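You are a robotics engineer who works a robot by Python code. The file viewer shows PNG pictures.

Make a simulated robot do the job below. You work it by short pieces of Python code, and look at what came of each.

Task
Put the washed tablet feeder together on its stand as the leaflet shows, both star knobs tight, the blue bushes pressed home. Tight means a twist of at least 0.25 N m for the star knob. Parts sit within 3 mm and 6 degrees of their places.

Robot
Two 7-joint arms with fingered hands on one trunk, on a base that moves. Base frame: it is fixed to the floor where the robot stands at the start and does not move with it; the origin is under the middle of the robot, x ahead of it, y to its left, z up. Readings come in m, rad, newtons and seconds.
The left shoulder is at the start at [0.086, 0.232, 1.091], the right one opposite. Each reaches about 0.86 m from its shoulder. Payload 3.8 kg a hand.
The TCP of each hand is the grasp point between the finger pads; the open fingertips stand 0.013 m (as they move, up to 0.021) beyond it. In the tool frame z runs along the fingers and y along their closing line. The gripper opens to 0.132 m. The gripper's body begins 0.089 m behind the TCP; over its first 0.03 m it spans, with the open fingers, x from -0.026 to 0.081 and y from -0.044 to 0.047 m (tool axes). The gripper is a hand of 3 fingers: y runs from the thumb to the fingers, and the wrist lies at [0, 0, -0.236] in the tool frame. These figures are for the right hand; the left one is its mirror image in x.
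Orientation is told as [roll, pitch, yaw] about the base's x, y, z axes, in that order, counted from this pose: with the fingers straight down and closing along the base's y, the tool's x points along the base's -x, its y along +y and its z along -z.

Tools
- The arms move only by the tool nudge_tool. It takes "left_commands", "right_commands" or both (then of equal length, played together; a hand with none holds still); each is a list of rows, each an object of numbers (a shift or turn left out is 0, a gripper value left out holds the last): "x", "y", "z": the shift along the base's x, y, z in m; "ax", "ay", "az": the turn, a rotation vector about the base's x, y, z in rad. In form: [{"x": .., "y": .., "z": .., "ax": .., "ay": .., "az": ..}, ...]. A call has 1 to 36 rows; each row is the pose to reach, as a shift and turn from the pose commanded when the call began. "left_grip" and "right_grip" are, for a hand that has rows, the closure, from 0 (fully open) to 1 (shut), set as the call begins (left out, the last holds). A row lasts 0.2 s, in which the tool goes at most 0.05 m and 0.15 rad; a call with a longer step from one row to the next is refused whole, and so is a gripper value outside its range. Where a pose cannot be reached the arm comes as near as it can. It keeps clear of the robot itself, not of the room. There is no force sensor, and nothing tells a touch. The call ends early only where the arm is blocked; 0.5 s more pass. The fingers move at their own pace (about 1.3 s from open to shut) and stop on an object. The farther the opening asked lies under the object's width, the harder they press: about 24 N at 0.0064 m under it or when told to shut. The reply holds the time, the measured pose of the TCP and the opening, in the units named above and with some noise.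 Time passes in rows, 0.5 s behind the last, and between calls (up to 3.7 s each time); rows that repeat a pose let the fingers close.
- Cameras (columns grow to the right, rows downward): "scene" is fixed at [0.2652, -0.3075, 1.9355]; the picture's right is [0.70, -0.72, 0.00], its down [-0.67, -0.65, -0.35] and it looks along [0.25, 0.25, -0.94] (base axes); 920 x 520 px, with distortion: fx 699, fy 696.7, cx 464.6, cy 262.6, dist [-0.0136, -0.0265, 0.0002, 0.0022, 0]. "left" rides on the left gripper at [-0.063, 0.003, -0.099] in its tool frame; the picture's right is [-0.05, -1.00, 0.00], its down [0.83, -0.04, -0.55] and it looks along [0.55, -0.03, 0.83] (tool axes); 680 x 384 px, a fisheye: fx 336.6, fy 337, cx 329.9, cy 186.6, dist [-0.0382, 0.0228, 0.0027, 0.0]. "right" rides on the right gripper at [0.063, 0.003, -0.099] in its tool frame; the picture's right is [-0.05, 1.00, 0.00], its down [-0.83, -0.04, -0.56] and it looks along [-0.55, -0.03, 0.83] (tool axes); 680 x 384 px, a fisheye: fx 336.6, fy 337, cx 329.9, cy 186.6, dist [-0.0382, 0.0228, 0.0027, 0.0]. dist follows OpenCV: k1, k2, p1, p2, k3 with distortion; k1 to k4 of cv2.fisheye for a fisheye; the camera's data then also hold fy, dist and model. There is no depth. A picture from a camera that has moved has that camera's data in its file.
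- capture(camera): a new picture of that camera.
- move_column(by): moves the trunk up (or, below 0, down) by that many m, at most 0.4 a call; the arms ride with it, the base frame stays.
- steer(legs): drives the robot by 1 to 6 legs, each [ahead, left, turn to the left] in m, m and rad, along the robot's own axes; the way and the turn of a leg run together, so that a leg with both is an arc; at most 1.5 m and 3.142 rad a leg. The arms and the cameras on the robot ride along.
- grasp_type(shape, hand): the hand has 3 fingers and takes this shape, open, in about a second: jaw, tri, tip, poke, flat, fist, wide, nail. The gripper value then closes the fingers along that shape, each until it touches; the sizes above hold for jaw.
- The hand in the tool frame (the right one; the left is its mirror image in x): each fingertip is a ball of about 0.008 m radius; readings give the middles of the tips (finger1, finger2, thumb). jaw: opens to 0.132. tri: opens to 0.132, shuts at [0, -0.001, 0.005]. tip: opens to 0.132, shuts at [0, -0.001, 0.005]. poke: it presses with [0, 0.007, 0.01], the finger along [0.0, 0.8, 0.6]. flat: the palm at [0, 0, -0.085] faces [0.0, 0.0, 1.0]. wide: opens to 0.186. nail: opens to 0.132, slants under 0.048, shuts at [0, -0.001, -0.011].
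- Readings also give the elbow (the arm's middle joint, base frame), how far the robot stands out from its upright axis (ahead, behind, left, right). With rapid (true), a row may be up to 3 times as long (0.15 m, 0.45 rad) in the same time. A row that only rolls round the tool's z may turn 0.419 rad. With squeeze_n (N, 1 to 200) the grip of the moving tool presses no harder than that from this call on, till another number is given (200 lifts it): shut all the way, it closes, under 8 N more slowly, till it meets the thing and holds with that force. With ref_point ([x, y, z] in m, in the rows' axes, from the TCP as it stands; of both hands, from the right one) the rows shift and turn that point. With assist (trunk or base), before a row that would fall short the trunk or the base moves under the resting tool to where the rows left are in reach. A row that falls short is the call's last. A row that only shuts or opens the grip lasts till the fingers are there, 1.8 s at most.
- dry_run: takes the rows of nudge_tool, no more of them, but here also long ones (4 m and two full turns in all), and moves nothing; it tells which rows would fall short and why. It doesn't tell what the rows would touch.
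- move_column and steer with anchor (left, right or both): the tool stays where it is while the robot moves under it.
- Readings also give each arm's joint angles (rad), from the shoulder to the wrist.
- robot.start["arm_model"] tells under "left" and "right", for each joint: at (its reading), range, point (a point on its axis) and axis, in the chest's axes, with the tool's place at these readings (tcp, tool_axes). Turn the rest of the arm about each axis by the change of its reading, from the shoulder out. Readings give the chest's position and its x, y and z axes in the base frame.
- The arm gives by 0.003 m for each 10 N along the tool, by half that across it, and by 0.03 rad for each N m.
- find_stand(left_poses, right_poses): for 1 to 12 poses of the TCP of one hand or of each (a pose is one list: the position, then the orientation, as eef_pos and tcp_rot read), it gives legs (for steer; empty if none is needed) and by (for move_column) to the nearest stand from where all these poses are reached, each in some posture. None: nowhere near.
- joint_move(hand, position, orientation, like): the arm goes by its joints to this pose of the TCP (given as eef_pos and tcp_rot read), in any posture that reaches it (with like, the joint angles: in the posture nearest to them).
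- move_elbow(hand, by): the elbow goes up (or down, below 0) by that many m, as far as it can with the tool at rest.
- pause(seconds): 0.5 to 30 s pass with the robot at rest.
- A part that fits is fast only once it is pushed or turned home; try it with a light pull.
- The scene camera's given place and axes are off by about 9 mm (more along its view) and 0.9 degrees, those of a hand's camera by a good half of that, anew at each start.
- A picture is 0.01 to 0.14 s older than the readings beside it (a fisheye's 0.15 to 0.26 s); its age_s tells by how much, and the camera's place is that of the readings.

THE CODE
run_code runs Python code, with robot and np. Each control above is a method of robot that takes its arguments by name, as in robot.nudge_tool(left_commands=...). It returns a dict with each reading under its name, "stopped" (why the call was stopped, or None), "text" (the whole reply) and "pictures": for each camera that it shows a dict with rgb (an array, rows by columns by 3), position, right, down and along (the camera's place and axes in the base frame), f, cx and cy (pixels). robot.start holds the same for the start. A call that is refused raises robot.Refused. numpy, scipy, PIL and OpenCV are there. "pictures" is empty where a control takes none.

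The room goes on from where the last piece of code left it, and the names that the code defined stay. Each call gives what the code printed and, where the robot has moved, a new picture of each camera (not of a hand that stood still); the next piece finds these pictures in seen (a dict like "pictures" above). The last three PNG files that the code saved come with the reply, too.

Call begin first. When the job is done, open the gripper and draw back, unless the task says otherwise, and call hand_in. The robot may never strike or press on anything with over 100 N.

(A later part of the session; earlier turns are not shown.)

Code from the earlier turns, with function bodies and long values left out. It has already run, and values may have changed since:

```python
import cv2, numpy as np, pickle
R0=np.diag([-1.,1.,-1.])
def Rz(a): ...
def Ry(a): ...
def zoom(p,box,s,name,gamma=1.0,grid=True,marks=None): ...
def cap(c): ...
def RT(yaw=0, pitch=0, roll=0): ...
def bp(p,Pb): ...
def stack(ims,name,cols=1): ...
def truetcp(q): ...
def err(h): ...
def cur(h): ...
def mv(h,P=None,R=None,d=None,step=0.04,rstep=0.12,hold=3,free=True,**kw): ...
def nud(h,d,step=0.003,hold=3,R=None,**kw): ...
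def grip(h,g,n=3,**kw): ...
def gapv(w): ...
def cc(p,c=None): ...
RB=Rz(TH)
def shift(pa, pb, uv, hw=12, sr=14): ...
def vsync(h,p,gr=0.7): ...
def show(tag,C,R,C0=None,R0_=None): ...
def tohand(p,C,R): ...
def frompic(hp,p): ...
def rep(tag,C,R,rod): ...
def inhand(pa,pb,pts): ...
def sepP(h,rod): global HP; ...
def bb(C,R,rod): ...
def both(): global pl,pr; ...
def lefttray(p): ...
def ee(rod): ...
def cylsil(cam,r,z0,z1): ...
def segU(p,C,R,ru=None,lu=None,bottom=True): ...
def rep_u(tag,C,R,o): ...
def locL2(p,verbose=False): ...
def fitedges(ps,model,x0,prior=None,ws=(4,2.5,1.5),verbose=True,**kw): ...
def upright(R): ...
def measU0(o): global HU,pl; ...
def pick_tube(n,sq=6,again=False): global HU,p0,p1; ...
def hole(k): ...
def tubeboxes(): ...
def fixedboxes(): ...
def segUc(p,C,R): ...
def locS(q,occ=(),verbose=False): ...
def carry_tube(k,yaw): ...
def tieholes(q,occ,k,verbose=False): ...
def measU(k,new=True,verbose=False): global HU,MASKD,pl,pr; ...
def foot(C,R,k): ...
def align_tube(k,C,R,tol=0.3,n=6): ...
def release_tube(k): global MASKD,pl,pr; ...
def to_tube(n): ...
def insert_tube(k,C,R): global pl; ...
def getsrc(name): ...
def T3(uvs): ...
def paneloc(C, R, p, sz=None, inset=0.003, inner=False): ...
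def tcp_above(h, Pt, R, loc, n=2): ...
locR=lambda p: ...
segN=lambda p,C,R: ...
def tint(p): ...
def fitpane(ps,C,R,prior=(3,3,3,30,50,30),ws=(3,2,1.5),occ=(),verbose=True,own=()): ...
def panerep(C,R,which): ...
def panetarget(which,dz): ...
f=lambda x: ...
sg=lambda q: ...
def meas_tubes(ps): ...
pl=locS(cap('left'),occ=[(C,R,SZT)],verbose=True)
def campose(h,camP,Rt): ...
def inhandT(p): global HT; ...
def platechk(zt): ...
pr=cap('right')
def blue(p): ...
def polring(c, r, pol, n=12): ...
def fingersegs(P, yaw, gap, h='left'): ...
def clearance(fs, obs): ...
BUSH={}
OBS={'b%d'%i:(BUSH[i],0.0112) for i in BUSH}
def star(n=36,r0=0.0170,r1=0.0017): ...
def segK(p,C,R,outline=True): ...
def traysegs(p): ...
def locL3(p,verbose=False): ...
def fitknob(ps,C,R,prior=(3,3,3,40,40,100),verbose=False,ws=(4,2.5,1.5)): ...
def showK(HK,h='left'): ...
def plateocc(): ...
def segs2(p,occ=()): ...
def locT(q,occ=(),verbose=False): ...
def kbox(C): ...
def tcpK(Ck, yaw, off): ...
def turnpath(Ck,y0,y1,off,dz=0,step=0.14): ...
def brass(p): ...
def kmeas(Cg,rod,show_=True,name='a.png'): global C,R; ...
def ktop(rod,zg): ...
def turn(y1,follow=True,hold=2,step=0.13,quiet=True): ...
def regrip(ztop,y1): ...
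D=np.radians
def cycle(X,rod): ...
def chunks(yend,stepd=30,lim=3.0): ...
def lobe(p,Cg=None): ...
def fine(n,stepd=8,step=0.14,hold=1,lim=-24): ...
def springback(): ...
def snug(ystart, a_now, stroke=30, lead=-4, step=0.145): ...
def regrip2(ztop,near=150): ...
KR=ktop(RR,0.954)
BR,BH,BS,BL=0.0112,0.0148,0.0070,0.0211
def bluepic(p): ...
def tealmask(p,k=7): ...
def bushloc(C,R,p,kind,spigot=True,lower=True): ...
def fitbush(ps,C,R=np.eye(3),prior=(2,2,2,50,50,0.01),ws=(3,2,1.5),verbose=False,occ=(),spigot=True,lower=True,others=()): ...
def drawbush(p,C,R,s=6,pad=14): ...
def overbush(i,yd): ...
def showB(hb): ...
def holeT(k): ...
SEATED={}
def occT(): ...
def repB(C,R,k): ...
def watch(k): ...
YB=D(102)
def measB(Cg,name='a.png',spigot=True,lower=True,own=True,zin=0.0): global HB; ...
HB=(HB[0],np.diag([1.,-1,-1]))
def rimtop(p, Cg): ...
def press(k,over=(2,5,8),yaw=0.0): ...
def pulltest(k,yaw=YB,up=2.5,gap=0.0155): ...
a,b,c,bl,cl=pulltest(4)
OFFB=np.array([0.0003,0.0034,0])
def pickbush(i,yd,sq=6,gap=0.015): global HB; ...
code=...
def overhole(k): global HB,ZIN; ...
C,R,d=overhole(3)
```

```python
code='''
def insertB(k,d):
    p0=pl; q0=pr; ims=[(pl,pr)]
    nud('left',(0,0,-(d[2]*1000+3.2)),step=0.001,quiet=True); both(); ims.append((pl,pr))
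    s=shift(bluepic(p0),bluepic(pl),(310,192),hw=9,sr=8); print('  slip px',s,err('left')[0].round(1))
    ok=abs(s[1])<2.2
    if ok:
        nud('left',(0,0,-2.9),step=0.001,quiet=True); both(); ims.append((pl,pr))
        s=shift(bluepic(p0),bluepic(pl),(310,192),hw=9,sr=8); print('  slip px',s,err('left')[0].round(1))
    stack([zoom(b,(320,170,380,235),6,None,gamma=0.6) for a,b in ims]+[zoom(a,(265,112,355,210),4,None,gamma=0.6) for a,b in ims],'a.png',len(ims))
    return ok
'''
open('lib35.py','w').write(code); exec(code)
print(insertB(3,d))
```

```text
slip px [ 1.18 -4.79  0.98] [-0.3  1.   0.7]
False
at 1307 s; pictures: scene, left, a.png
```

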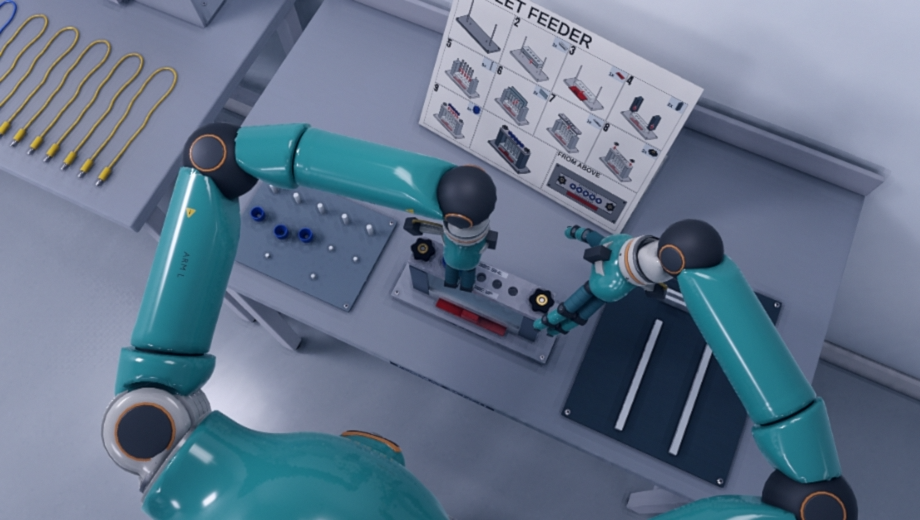

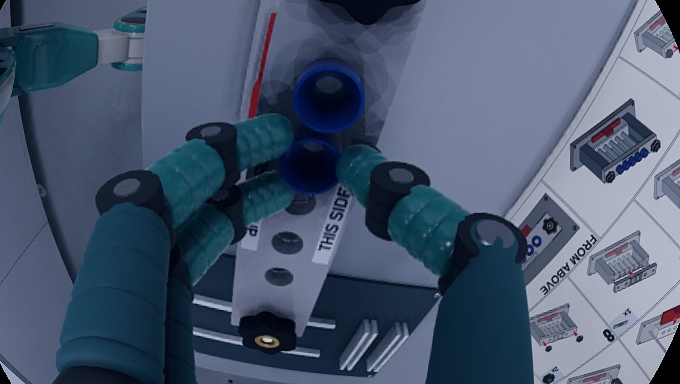

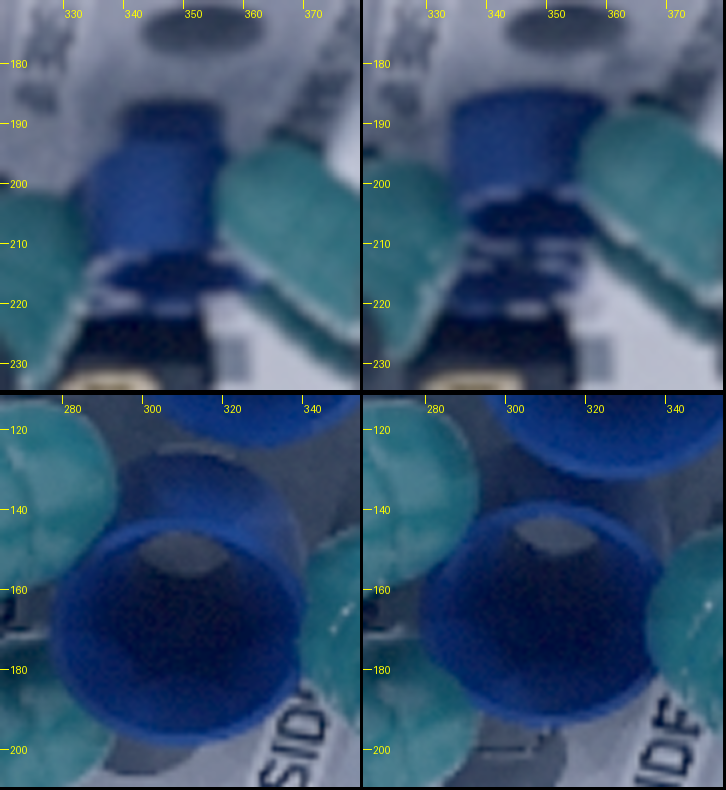

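```python
code='''
def finishB(k):
    grip('left',gapv(0.027),n=4,quiet=True)
    nud('left',(0,0,25),step=0.008,quiet=True)
    C,R=measB(holeT(k)+[0,0,BH],spigot=False,own=False,name=None); repB(C,R,k); a0=pr
    if abs((C-holeT(k))[2]-BH)>0.004 or np.linalg.norm((C-holeT(k))[:2])>0.003: print('NOT SEATED'); return False
    press(k,over=(4,8))
    a1=cap('right'); uv=bp(a0,holeT(k)+[0,-0.011,0.002])[0]; print('  moved by press',shift(a0,a1,uv,hw=7,sr=4))
    a,b,c,bl,cl=pulltest(k)
    print('  moved by pull',shift(b,c,uv-[3,0],hw=5,sr=4),'slip in own',shift(bluepic(bl),bluepic(cl),(310,190),hw=9,sr=8))
    u,v=uv.astype(int); stack([zoom(q,(u-30,v-15,u+35,v+40),5,None,gamma=0.6) for q in (a0,a1,b,c)],'b.png',4)
    grip('left',gapv(0.027),n=4,quiet=True)
    nud('left',(0,0,25),step=0.008,hold=0,quiet=True)
    SEATED[k]=holeT(k)+[0,0,BH]; return True
'''
open('lib36.py','w').write(code); exec(code)
print(finishB(3))
```

```text
top [ 0.46  1.24 15.19] foot [ 0.52  0.81 -5.91] tilt [-3. 20.] in hand [ 0.3  2.3 -0. ] cmd z 980.6
  vision TCP [ 480.1 -245.3  980.2] cmd off [-0.6 -0.2  0.1] [-3.1  2.6 -4.7]
  over 4 give 3.3 ~N 11 [0.6 0.6 2.6] [ 1. -7.  2.] [[-12.3, 2.0, 3.7], [12.7, 3.0, 2.8], [0.1, -0.1, 2.5]]
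  over 8 give 6.9 ~N 23 [0.5 1.2 6.2] [ 1. -9.  4.] [[-12.1, 1.2, 2.8], [12.7, 3.0, 2.8], [0.1, -0.1, 2.5]]
  moved by press [ 0.94 -0.13  0.99]
  vision TCP [ 483.3 -237.7  968.5] cmd off [0.  1.3 0.5] [ 3.  -0.8  4.3]
left cmd [ 483.3 -239.3  953.9] err [-0.  -1.3 -0.7] [ 1.  0. -2.] gap 0.0165 t 1328.9
left cmd [ 483.3 -239.3  956.4] err [ 0.  -2.  -1.6] [ 1.  0. -2.] gap 0.0175 t 1330.6
  moved by pull [ 0.35 -0.03  1.  ] slip in own [ 0.01 -3.27  0.97]
True
at 1333 s; pictures: scene, left, b.png
```

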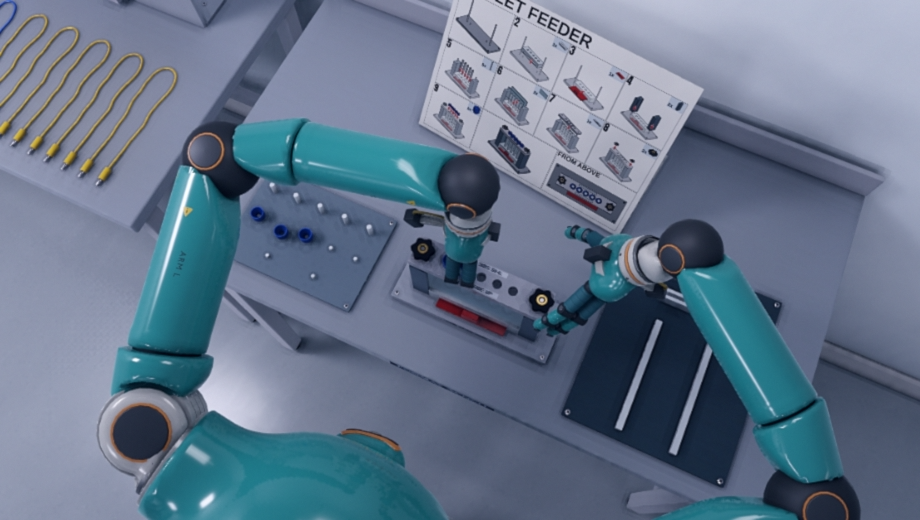

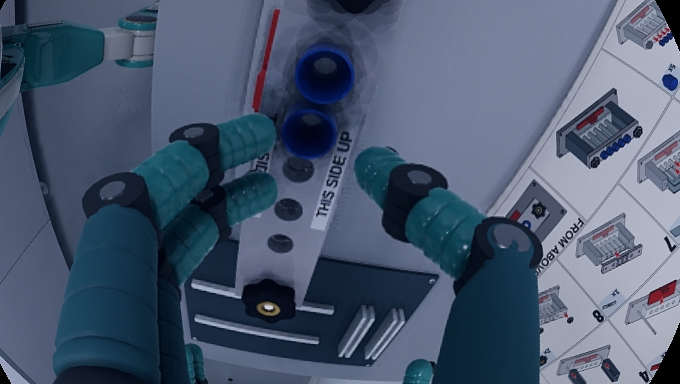

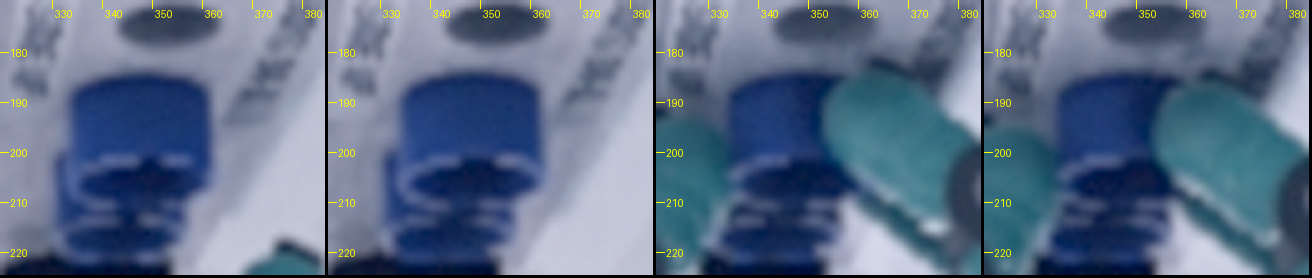

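```python
pickbush(2,120,gap=0.0145).save('b.png')
C,R,d=overhole(2)
```

```text
vision TCP [463.6  53.9 849. ] cmd off [-0.5 -1.2 -0.8] [ 0.5 -1.7 -1.4]
  vision TCP [464.7  56.2 836.5] cmd off [0.9 0.8 0.6] [-1.  -0.1 -1.5]
  tcp off [-0.4 -0.2 -0.2]
left cmd [463.9  55.4 827.9] err [-1.2 -0.4 -0.5] [ 1.  0. -5.] gap 0.0153 t 1343.8
  bush in hand [1.04 3.49 0.2 ] axis [-29.  38.]
  moved [-0.11 -0.9   0.22] rot [ -5.5 -48.8  -0. ]
fit [ 0.14  0.03  0.01 28.62 24.54  0.  ] sd [ 0.08  0.08  0.09  7.09 11.16  0.01] n 61 med px 0.15
  bush in hand [1.08 3.35 0.19] axis [ 8. 31.]
  top [ 0.73 -0.05 32.8 ] foot [ 0.38  1.26 11.74] tilt [ 17. -62.] in hand [1.5 3.1 0.2] cmd z 970.5
  top [ 0.09 -0.53 25.48] foot [0.   0.45 4.4 ] tilt [  4. -46.] in hand [1.3 3.1 0.1] cmd z 962.8
  top [-0.83 -0.26 23.24] foot [-1.13  0.86  2.17] tilt [ 14. -53.] in hand [1.5 3.1 0.2] cmd z 960.4
  top [ 0.59 -1.29 23.43] foot [ 0.42 -0.27  2.35] tilt [  8. -48.] in hand [1.4 3.1 0.2] cmd z 960.0
  top [ 0.04  0.47 21.99] foot [-0.09  1.35  0.91] tilt [  6. -42.] in hand [1.4 3.2 0.2] cmd z 959.2
at 1358 s; pictures: scene, right, left, b.png, a.png
```

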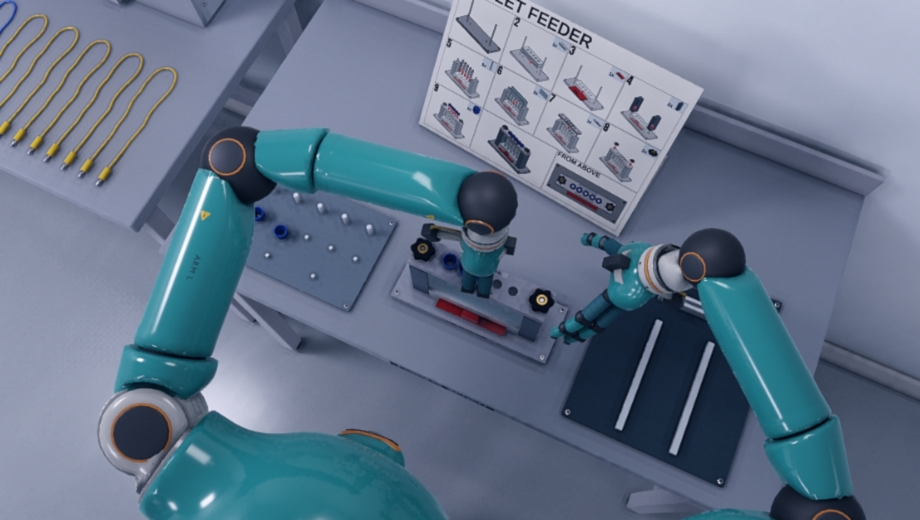

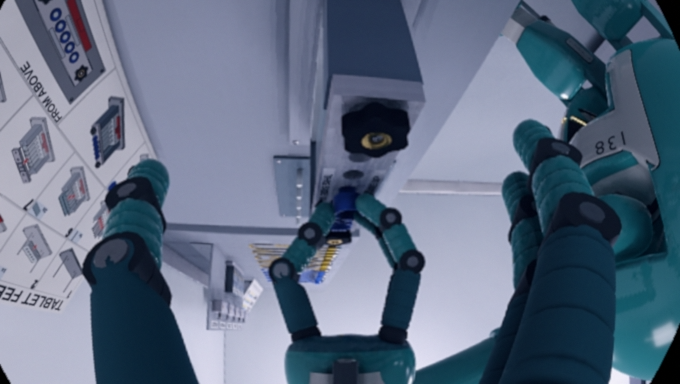

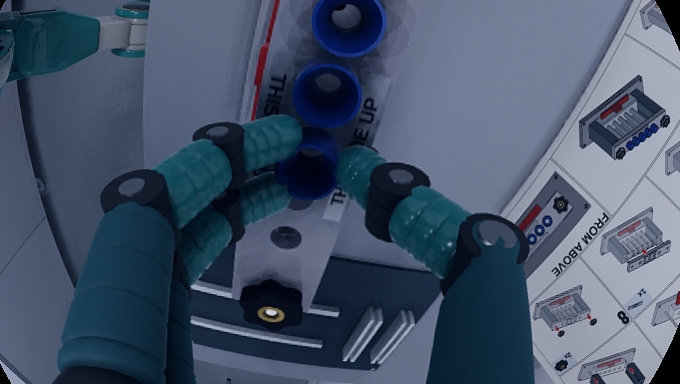

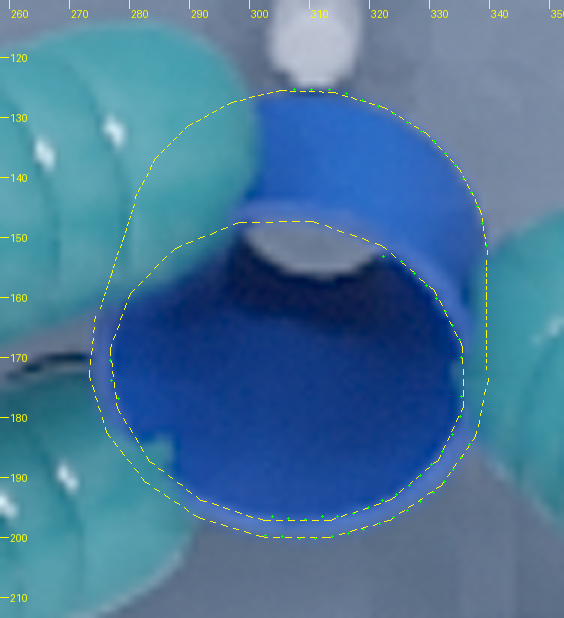

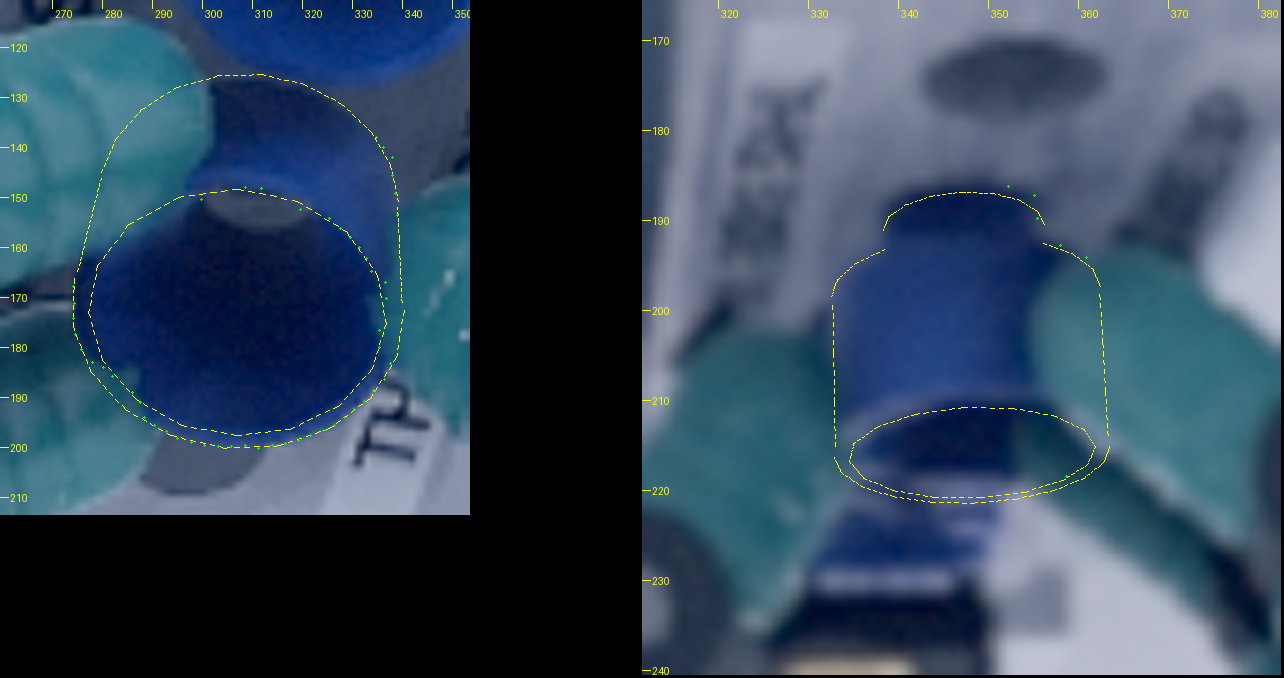

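```python
nud('left',(0,-0.6,0),hold=2,quiet=True); both()
print(insertB(2,d))
b=cap('right'); bl=cap('left')
nud('left',(0,0,2.5),step=0.001); c=cap('right'); cl=cap('left')
uv=bp(pr,holeT(2)+[0,-0.011,0.002])[0]
print('moved by pull',shift(b,c,uv-[3,0],hw=5,sr=5),'slip in own',shift(bluepic(bl),bluepic(cl),(310,190),hw=9,sr=8))
u,v=uv.astype(int); stack([zoom(q,(u-30,v-15,u+35,v+40),6,None,gamma=0.6) for q in (b,c)],'b.png',2)
nud('left',(0,0,-2.5),step=0.001)
```

```text
slip px [-0.43  1.24  0.95] [-0.5 -1.  -0. ]
  slip px [ 0.1  -4.02  0.96] [0.  1.2 0.4]
True
left cmd [ 483.1 -266.2  954.6] err [-1.8  0.7 -0. ] [-1. -1.  3.] gap 0.012 t 1363.2
moved by pull [0.22 1.01 0.97] slip in own [0.62 0.61 0.98]
left cmd [ 483.1 -266.2  952.1] err [-1.   0.4  0.2] [-0. -3.  3.] gap 0.0133 t 1364.9
at 1365 s; pictures: scene, left, a.png, b.png
```

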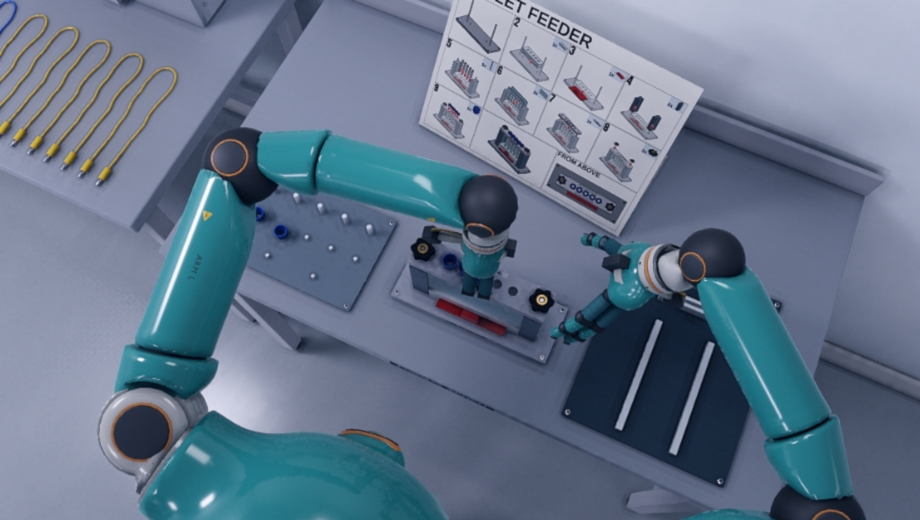

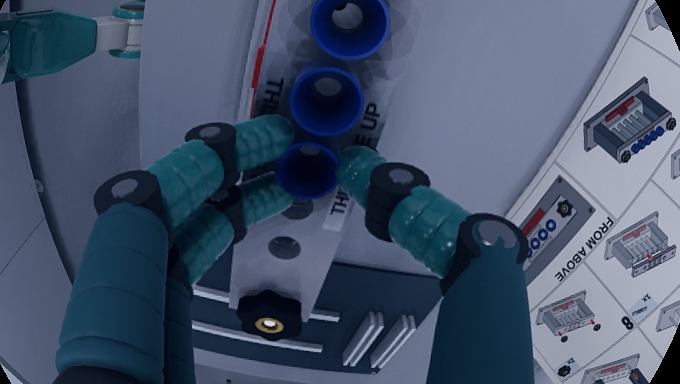

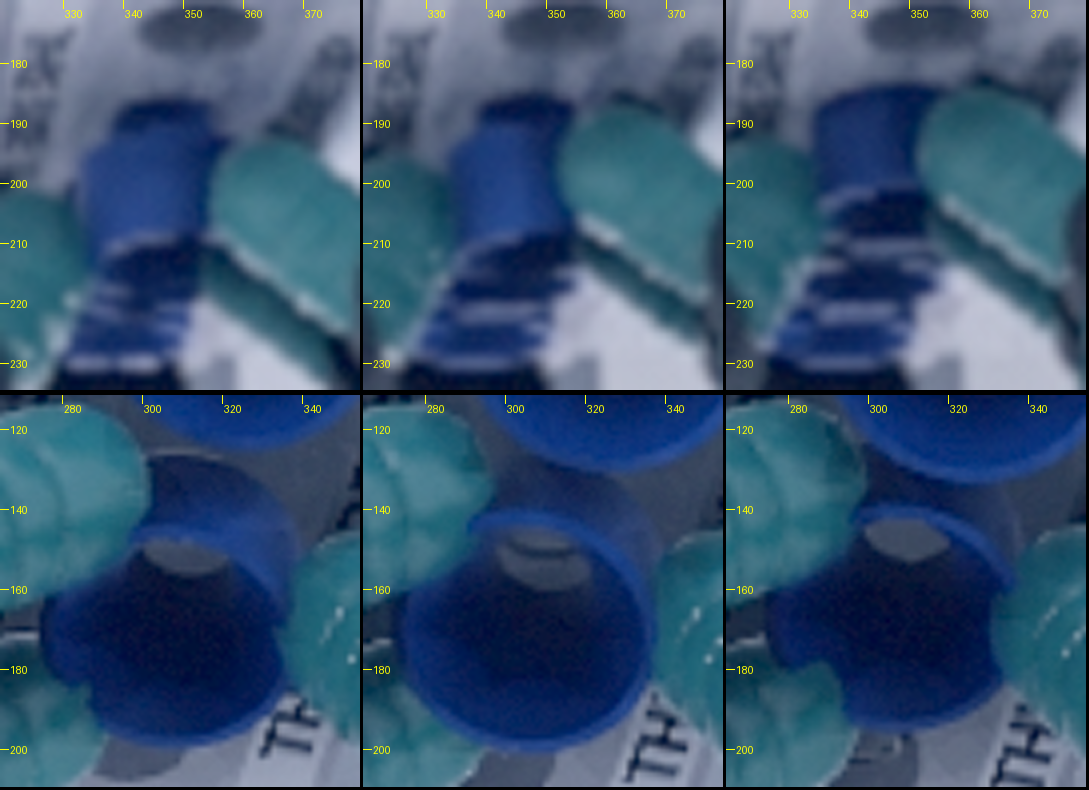

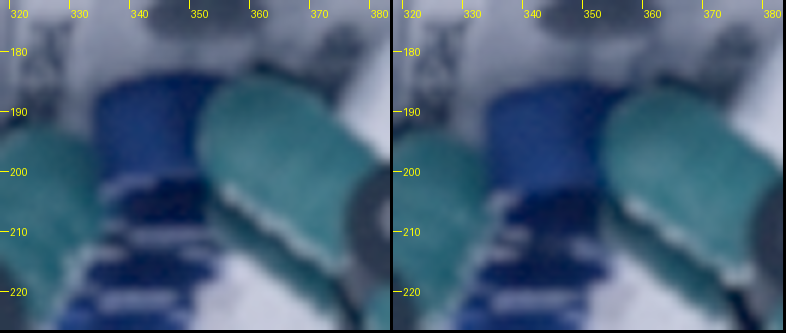

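```python
print(finishB(2))
```

```text
top [ 0.05  1.24 15.16] foot [ 0.21  0.87 -5.94] tilt [-8. 18.] in hand [1.4 3.2 0.2] cmd z 977.1
  vision TCP [ 481.  -271.   980.4] cmd off [0.3 0.  0.2] [-1.5  4.2  1.9]
  over 4 give 2.4 ~N 8 [-0.1  0.4  2.4] [ 1. -1.  1.] [[-11.6, 1.9, 3.3], [11.9, 1.2, 4.2], [0.2, -0.8, 2.0]]
  over 8 give 6.0 ~N 20 [-0.2  0.6  6. ] [ 1. -5.  1.] [[-11.4, 2.3, 3.2], [11.6, 1.5, 2.9], [0.2, -0.8, 2.0]]
  moved by press [ 0.56 -0.04  1.  ]
  vision TCP [ 482.8 -262.9  969.2] cmd off [-0.4  2.2  1.1] [ 1.4  0.5 -0.3]
left cmd [ 483.2 -265.3  953.9] err [-0.  -2.4 -1.8] [ 3.  3. -3.] gap 0.0173 t 1387.8
left cmd [ 483.2 -265.3  956.4] err [ 0.1 -2.1 -2.8] [ 3.  1. -3.] gap 0.0163 t 1389.5
  moved by pull [ 0.55 -0.01  0.99] slip in own [ 1.41 -2.67  0.97]
True
at 1392 s; pictures: scene, left, b.png
```

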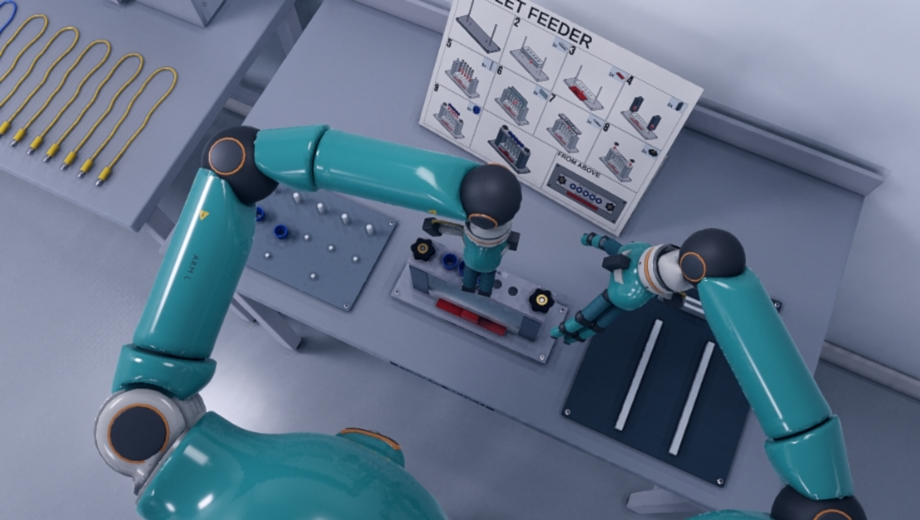

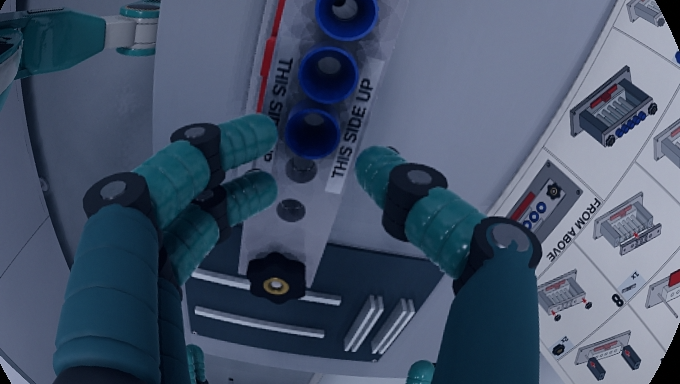

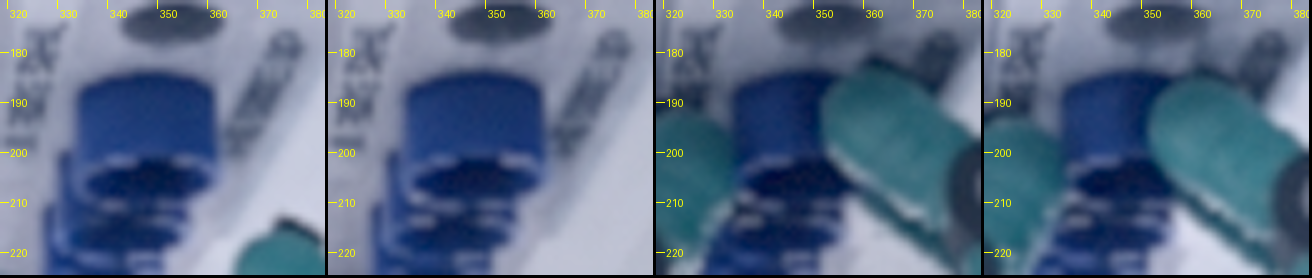

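```python
src_=open('lib34.py').read().replace("e=0.25*(C-holeT(k))[:2]+0.75*d[:2]","e=0.5*(C-holeT(k))[:2]+0.5*d[:2]-[0,0.0004]").replace("*850","*700"); open('lib37.py','w').write(src_); exec(src_)
pickbush(3,45,gap=0.0148).save('b.png')
C,R,d=overhole(1)
```

```text
OFF by [-1.9502 -3.0108 -1.9   ] [ 3.536   4.9494 -0.2012]
OFF by [ 2.2235  3.9088 -0.4644] [-4.9504  0.7026  1.8078]
  vision TCP [452.6  91.1 851.9] cmd off [ 1.1 -1.6  1.5] [ 1.  -7.  -0.9]
  vision TCP [450.1  92.2 835.3] cmd off [-1.1 -0.8 -0.6] [ 4.5  4.1 -0.6]
  tcp off [ 1.1 -0.6 -0.1]
  tcp off [-0.6 -0.8 -0.9]
left cmd [450.4  93.4 827.9] err [ 0.2  0.5 -1.4] [-2.  1.  1.] gap 0.0162 t 1403.6
  bush in hand [ 0.06  2.98 -0.79] axis [-20.  19.]
  moved [-0.03 -0.83  0.29] rot [-30.5   2.2  -0. ]
fit [ -1.14  -1.31  -0.04  74.67 -63.95  -0.  ] sd [0.05 0.06 0.09 7.69 4.66 0.01] n 73 med px 0.28
  bush in hand [ 1.79  2.86 -0.74] axis [78. 12.]
  top [-1.06 -0.35 31.51] foot [-1.32  0.38 10.42] tilt [ 12. -35.] in hand [ 1.6  2.9 -0.5] cmd z 969.6
  top [ 0.08  0.67 26.53] foot [-0.06  1.36  5.45] tilt [  7. -33.] in hand [ 1.6  2.9 -0.4] cmd z 963.2
  top [ 0.02  1.48 22.69] foot [-0.32  2.02  1.6 ] tilt [ 16. -25.] in hand [ 1.6  2.9 -0.5] cmd z 959.7
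  top [ 0.39 -0.3  22.14] foot [0.06 0.19 1.05] tilt [ 16. -23.] in hand [ 1.7  2.9 -0.4] cmd z 959.9
at 1417 s; pictures: scene, right, left, b.png, a.png
```

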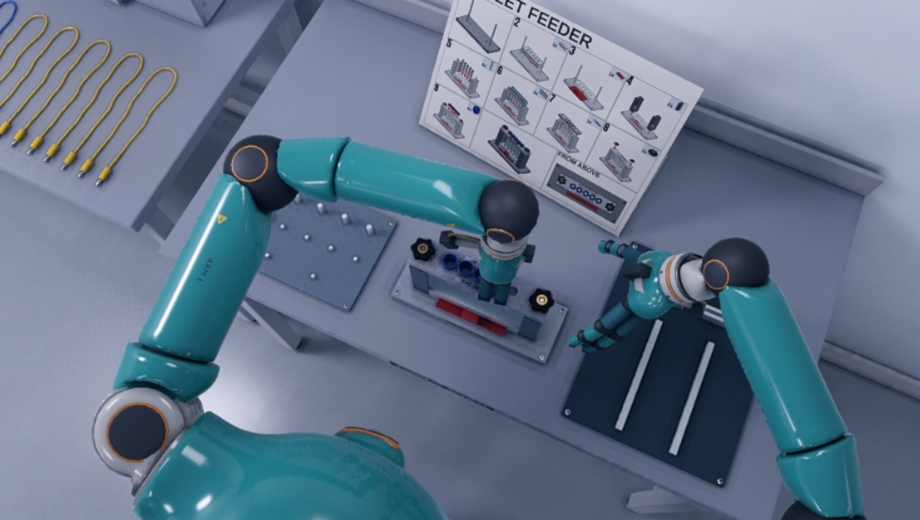

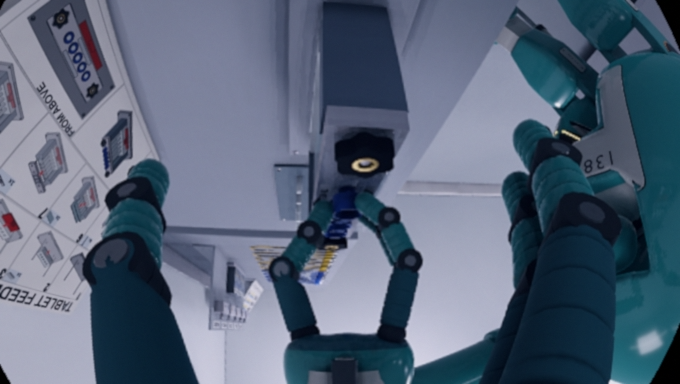

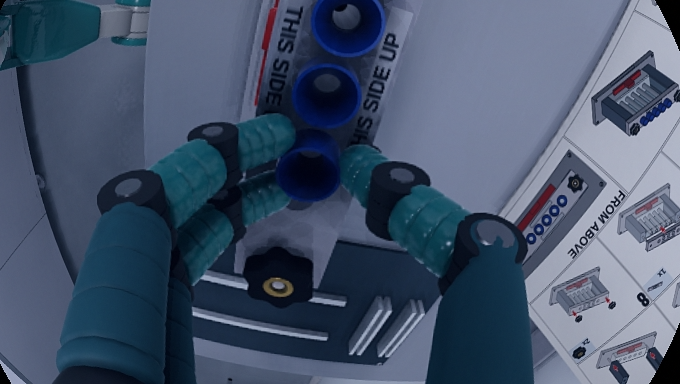

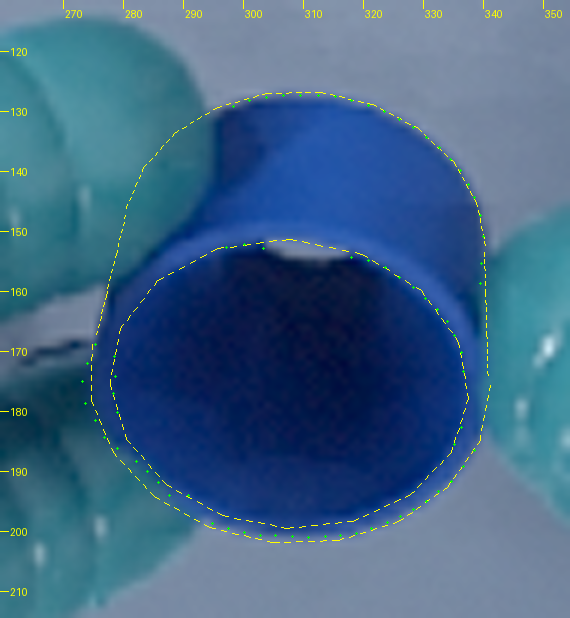

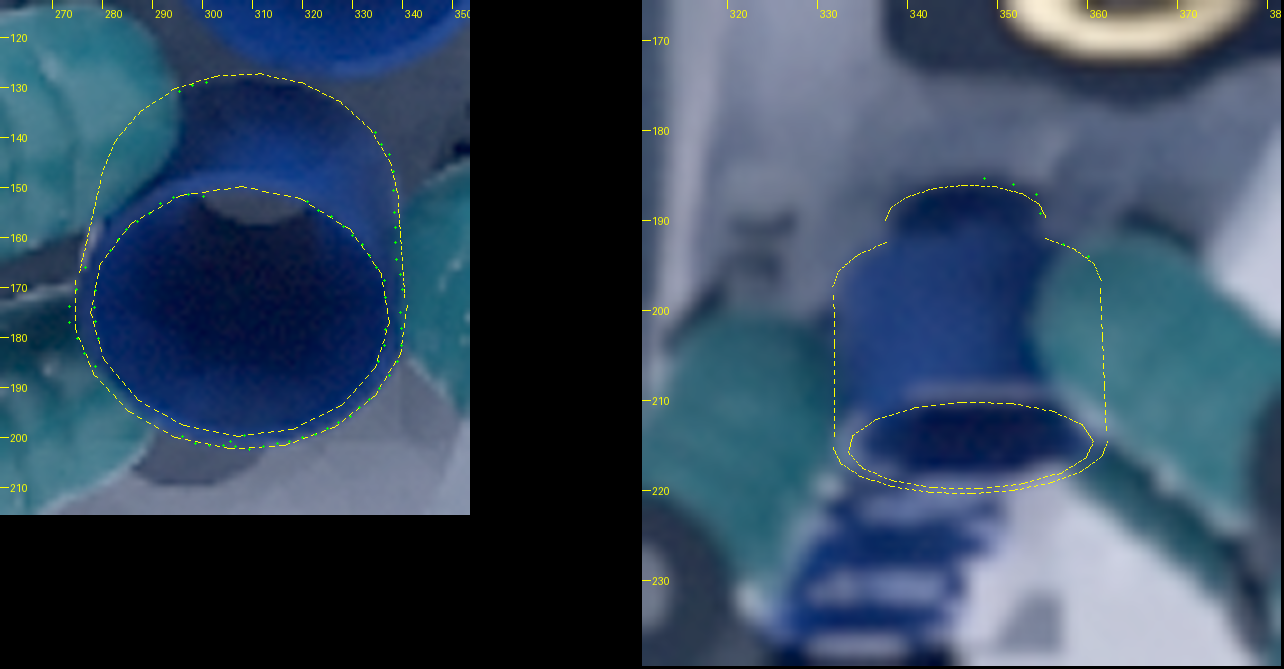

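```python
nud('left',(0,0.4,0),hold=2,quiet=True); both()
print(insertB(1,d))
```

```text
slip px [ 0.19 -5.05  0.98] [-0.6 -0.6  0.6]
False
at 1420 s; pictures: scene, left, a.png
```

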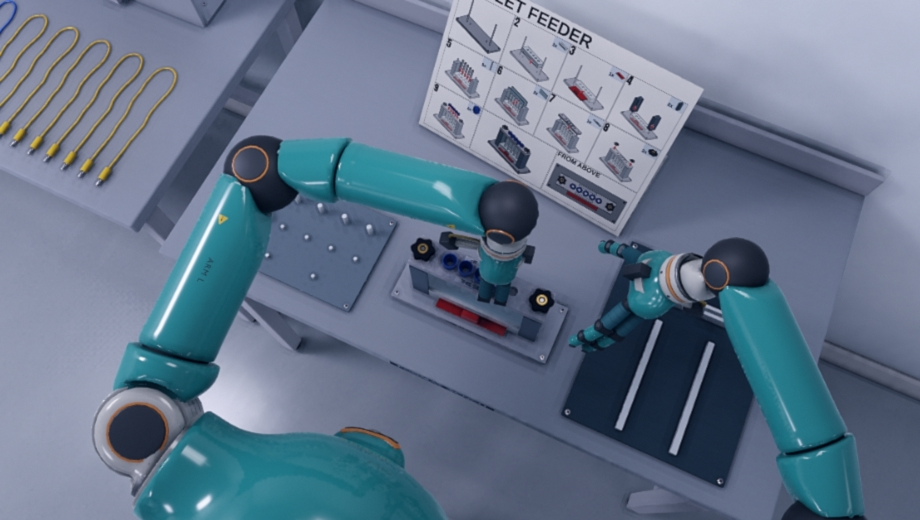

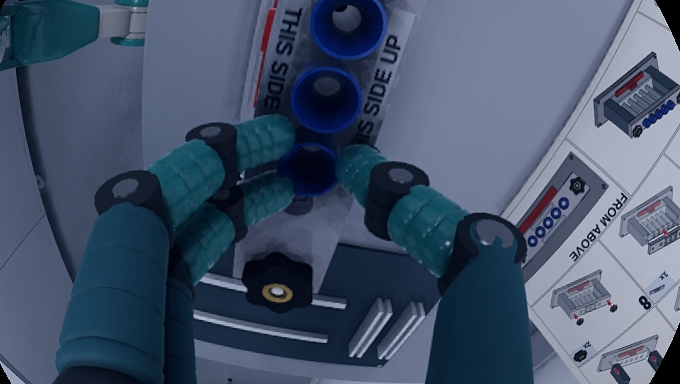

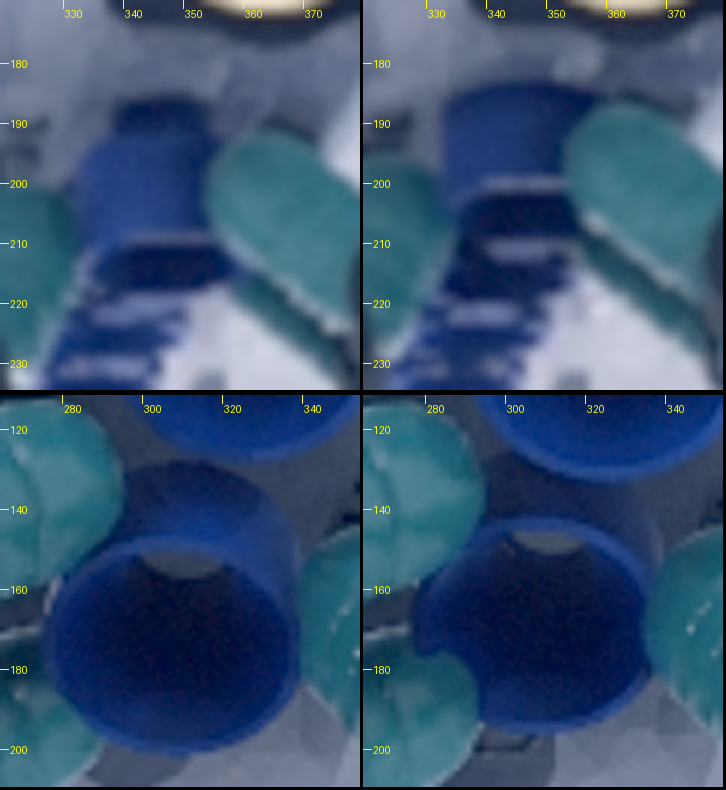

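```python
ok=finishB(1); print(ok)
```

```text
top [ 0.28 -0.02 15.54] foot [ 0.29 -0.49 -5.56] tilt [-1. 22.] in hand [ 1.7  2.9 -0.4] cmd z 980.7
  vision TCP [ 480.3 -296.5  979.2] cmd off [-0.3  0.2 -0.8] [-0.9  1.5 -0.8]
  over 4 give 1.6 ~N 5 [0.7 0.  2.1] [-1. -1.  0.] [[-12.6, 0.5, 2.8], [11.9, 1.0, 2.2], [1.2, -1.8, 1.4]]
  over 8 give 5.1 ~N 17 [0.7 0.5 5.6] [-3. -3.  4.] [[-12.6, 0.5, 2.8], [12.2, -0.1, 2.5], [1.2, -1.8, 1.4]]
  moved by press [ 0.29 -0.    0.99]
  vision TCP [ 483.5 -290.   968.5] cmd off [0.5 1.2 0.6] [ 0.9 -1.   2.3]
left cmd [ 483.1 -291.3  953.9] err [-0.6 -2.1 -0.3] [ 3. -1. -2.] gap 0.016 t 1442.3
left cmd [ 483.1 -291.3  956.4] err [ 0.1 -1.  -0.7] [ 3. -1. -2.] gap 0.0165 t 1444.0
  moved by pull [-0.37 -0.11  0.99] slip in own [-0.36 -4.47  0.96]
True
at 1447 s; pictures: scene, left, b.png
```

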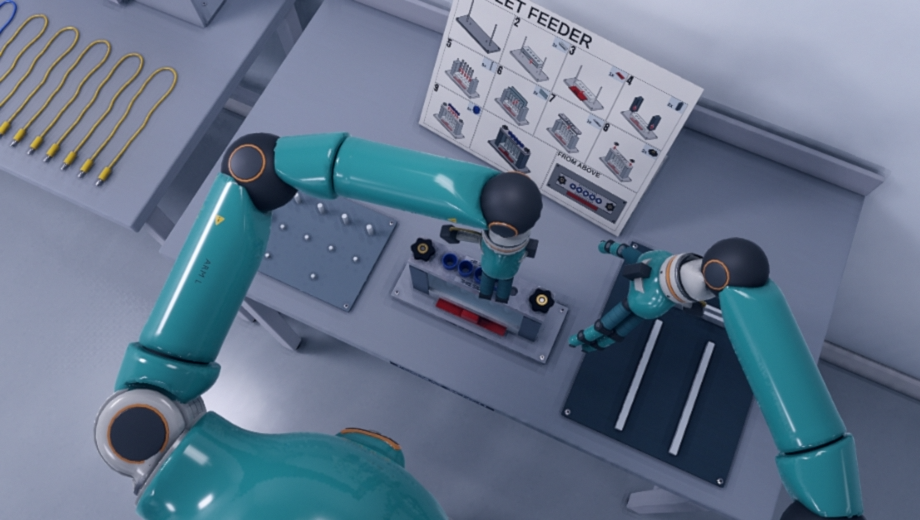

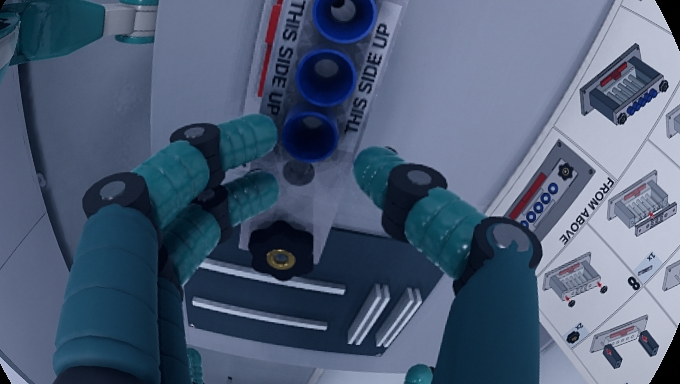

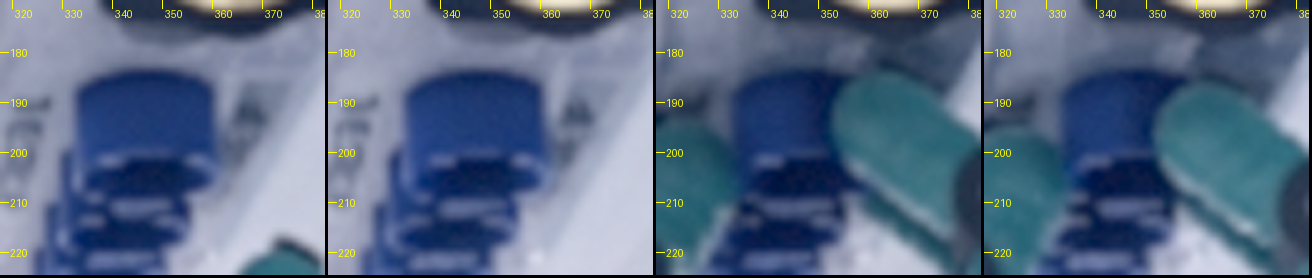

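```python
for yd in(90,94,98,102):
    print(yd,[clearance(fingersegs(holeT(0)+[0,0,BH]-RB.T@RT(D(yd))@np.array([0,0.0021,0]),D(yd),g),{'KR':(KR,0.0187),'b':(SEATED[1],0.0115)}) for g in(0.016,0.027)])
YB=D(97)
def watch(k): mv('right',(0.525,-0.45,1.01),RB@Rz(1.9)@Ry(-0.4)@R0)
pickbush(4,90,gap=0.0148).save('b.png')
C,R,d=overhole(0)
```

```text
90 [(np.float64(-0.7), 'b'), (np.float64(3.5), 'b')]
94 [(np.float64(0.6), 'b'), (np.float64(5.0), 'b')]
98 [(np.float64(1.9), 'b'), (np.float64(6.4), 'b')]
102 [(np.float64(3.1), 'b'), (np.float64(6.0), 'KR')]
  vision TCP [464.2 146.4 850.8] cmd off [-0.2 -2.7  0.6] [-2.6 -0.2 -1.4]
  vision TCP [465.5 151.2 835.5] cmd off [ 0.9  1.7 -0.6] [-2.6  0.5 -0.5]
  tcp off [-0.6 -0.7 -0.9]
  tcp off [ 0.5  0.1 -0.3]
left cmd [465.1 150.  828.1] err [-1.  -0.9  0.9] [-1. -1. -1.] gap 0.0183 t 1458.6
  bush in hand [ 0.66  2.64 -0.25] axis [-4. -4.]
  moved [ 1.26 -0.36  0.29] rot [-4.8  4.1 -0. ]
fit [-0.01  0.07  0.03 -5.93 -4.35 -0.  ] sd [0.03 0.06 0.09 4.99 5.66 0.01] n 97 med px 0.21
  bush in hand [ 0.59  2.66 -0.28] axis [-10.   0.]
right cmd [ 525.1 -450.4 1010.2] err [ 0.5 -2.2  0.8] [2. 1. 0.] gap 0.1317 t 1464.1
  top [-0.5   0.13 30.91] foot [-0.3   0.12  9.81] tilt [-9.  0.] in hand [ 0.6  2.6 -0.4] cmd z 970.0
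  top [-0.12  0.24 27.28] foot [0.29 0.06 6.19] tilt [-19.   9.] in hand [ 0.6  2.6 -0.4] cmd z 964.2
  top [-0.26  1.59 23.33] foot [0.04 1.15 2.24] tilt [-14.  21.] in hand [ 0.6  2.6 -0.4] cmd z 960.0
  top [-0.58  1.27 23.45] foot [0.32 0.49 2.38] tilt [-43.  37.] in hand [ 0.3  2.8 -0.3] cmd z 959.6
at 1473 s; pictures: scene, right, left, b.png, a.png
```

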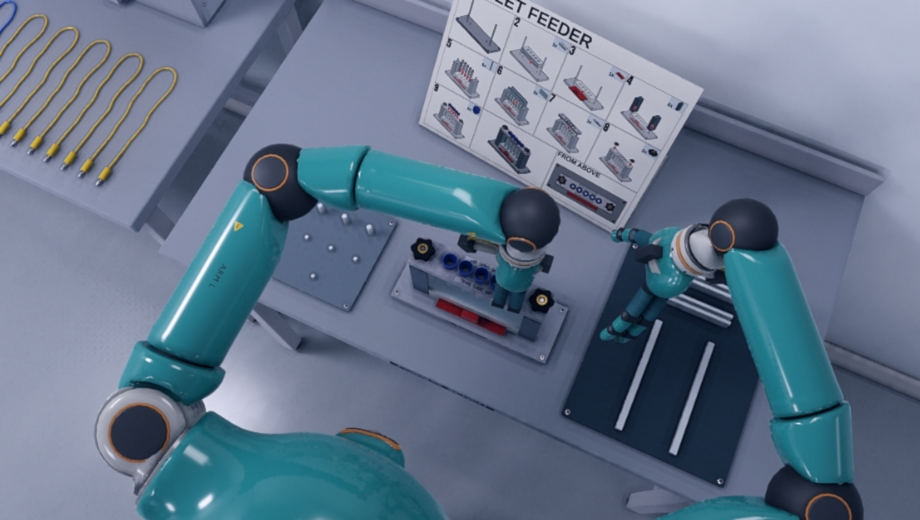

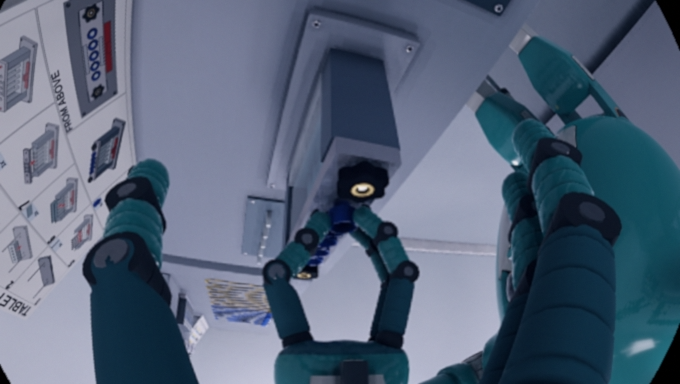

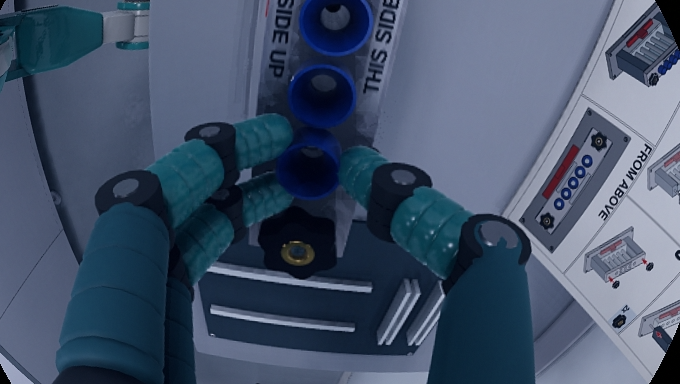

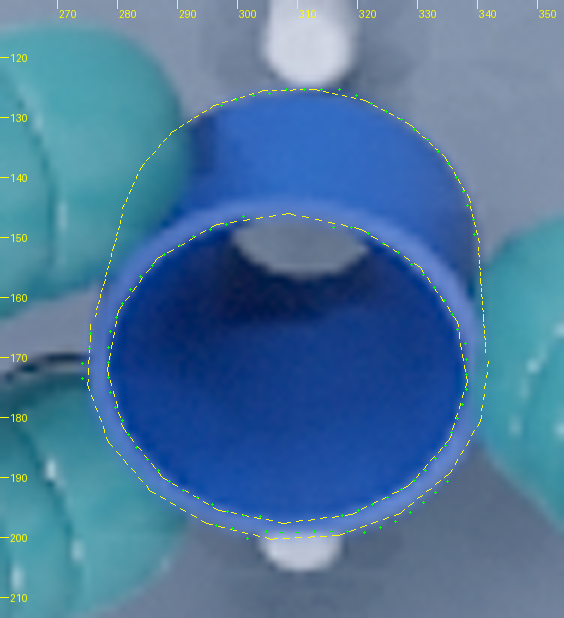

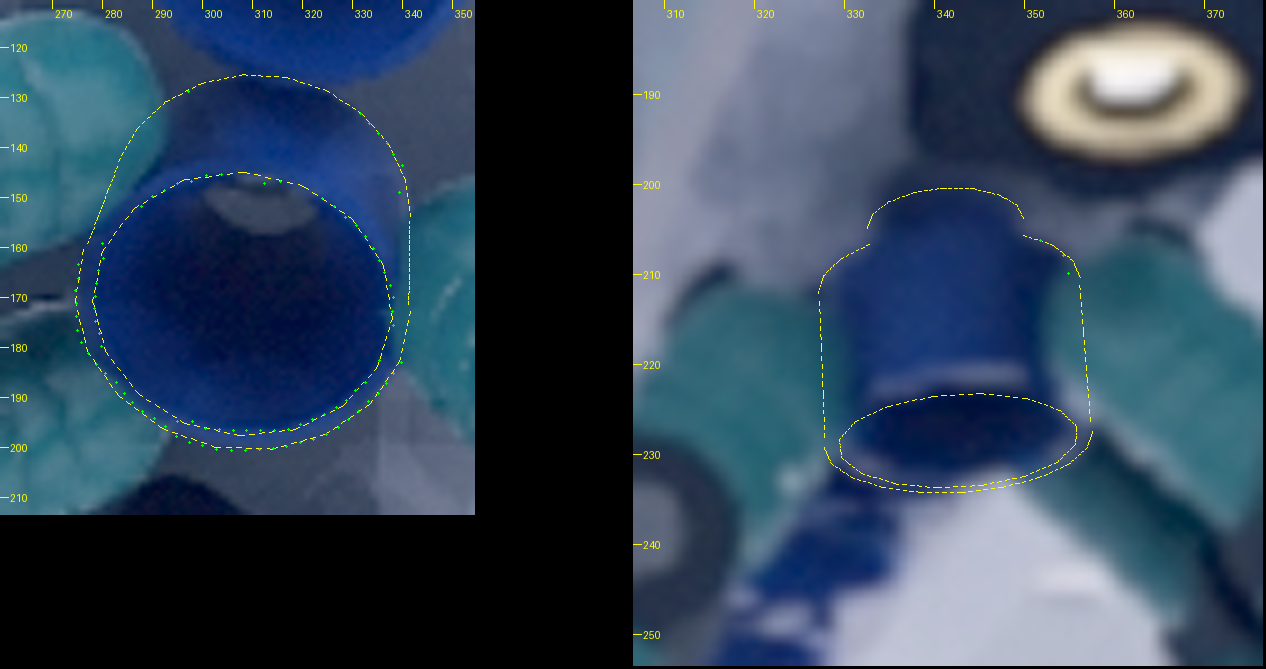

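```python
print(insertB(0,d))
```

```text
slip px [0.43 1.61 0.96] [-0.4  1.2  0. ]
  slip px [0.89 1.31 0.98] [-0.6  1.4  1.7]
True
at 1476 s; pictures: scene, left, a.png
```

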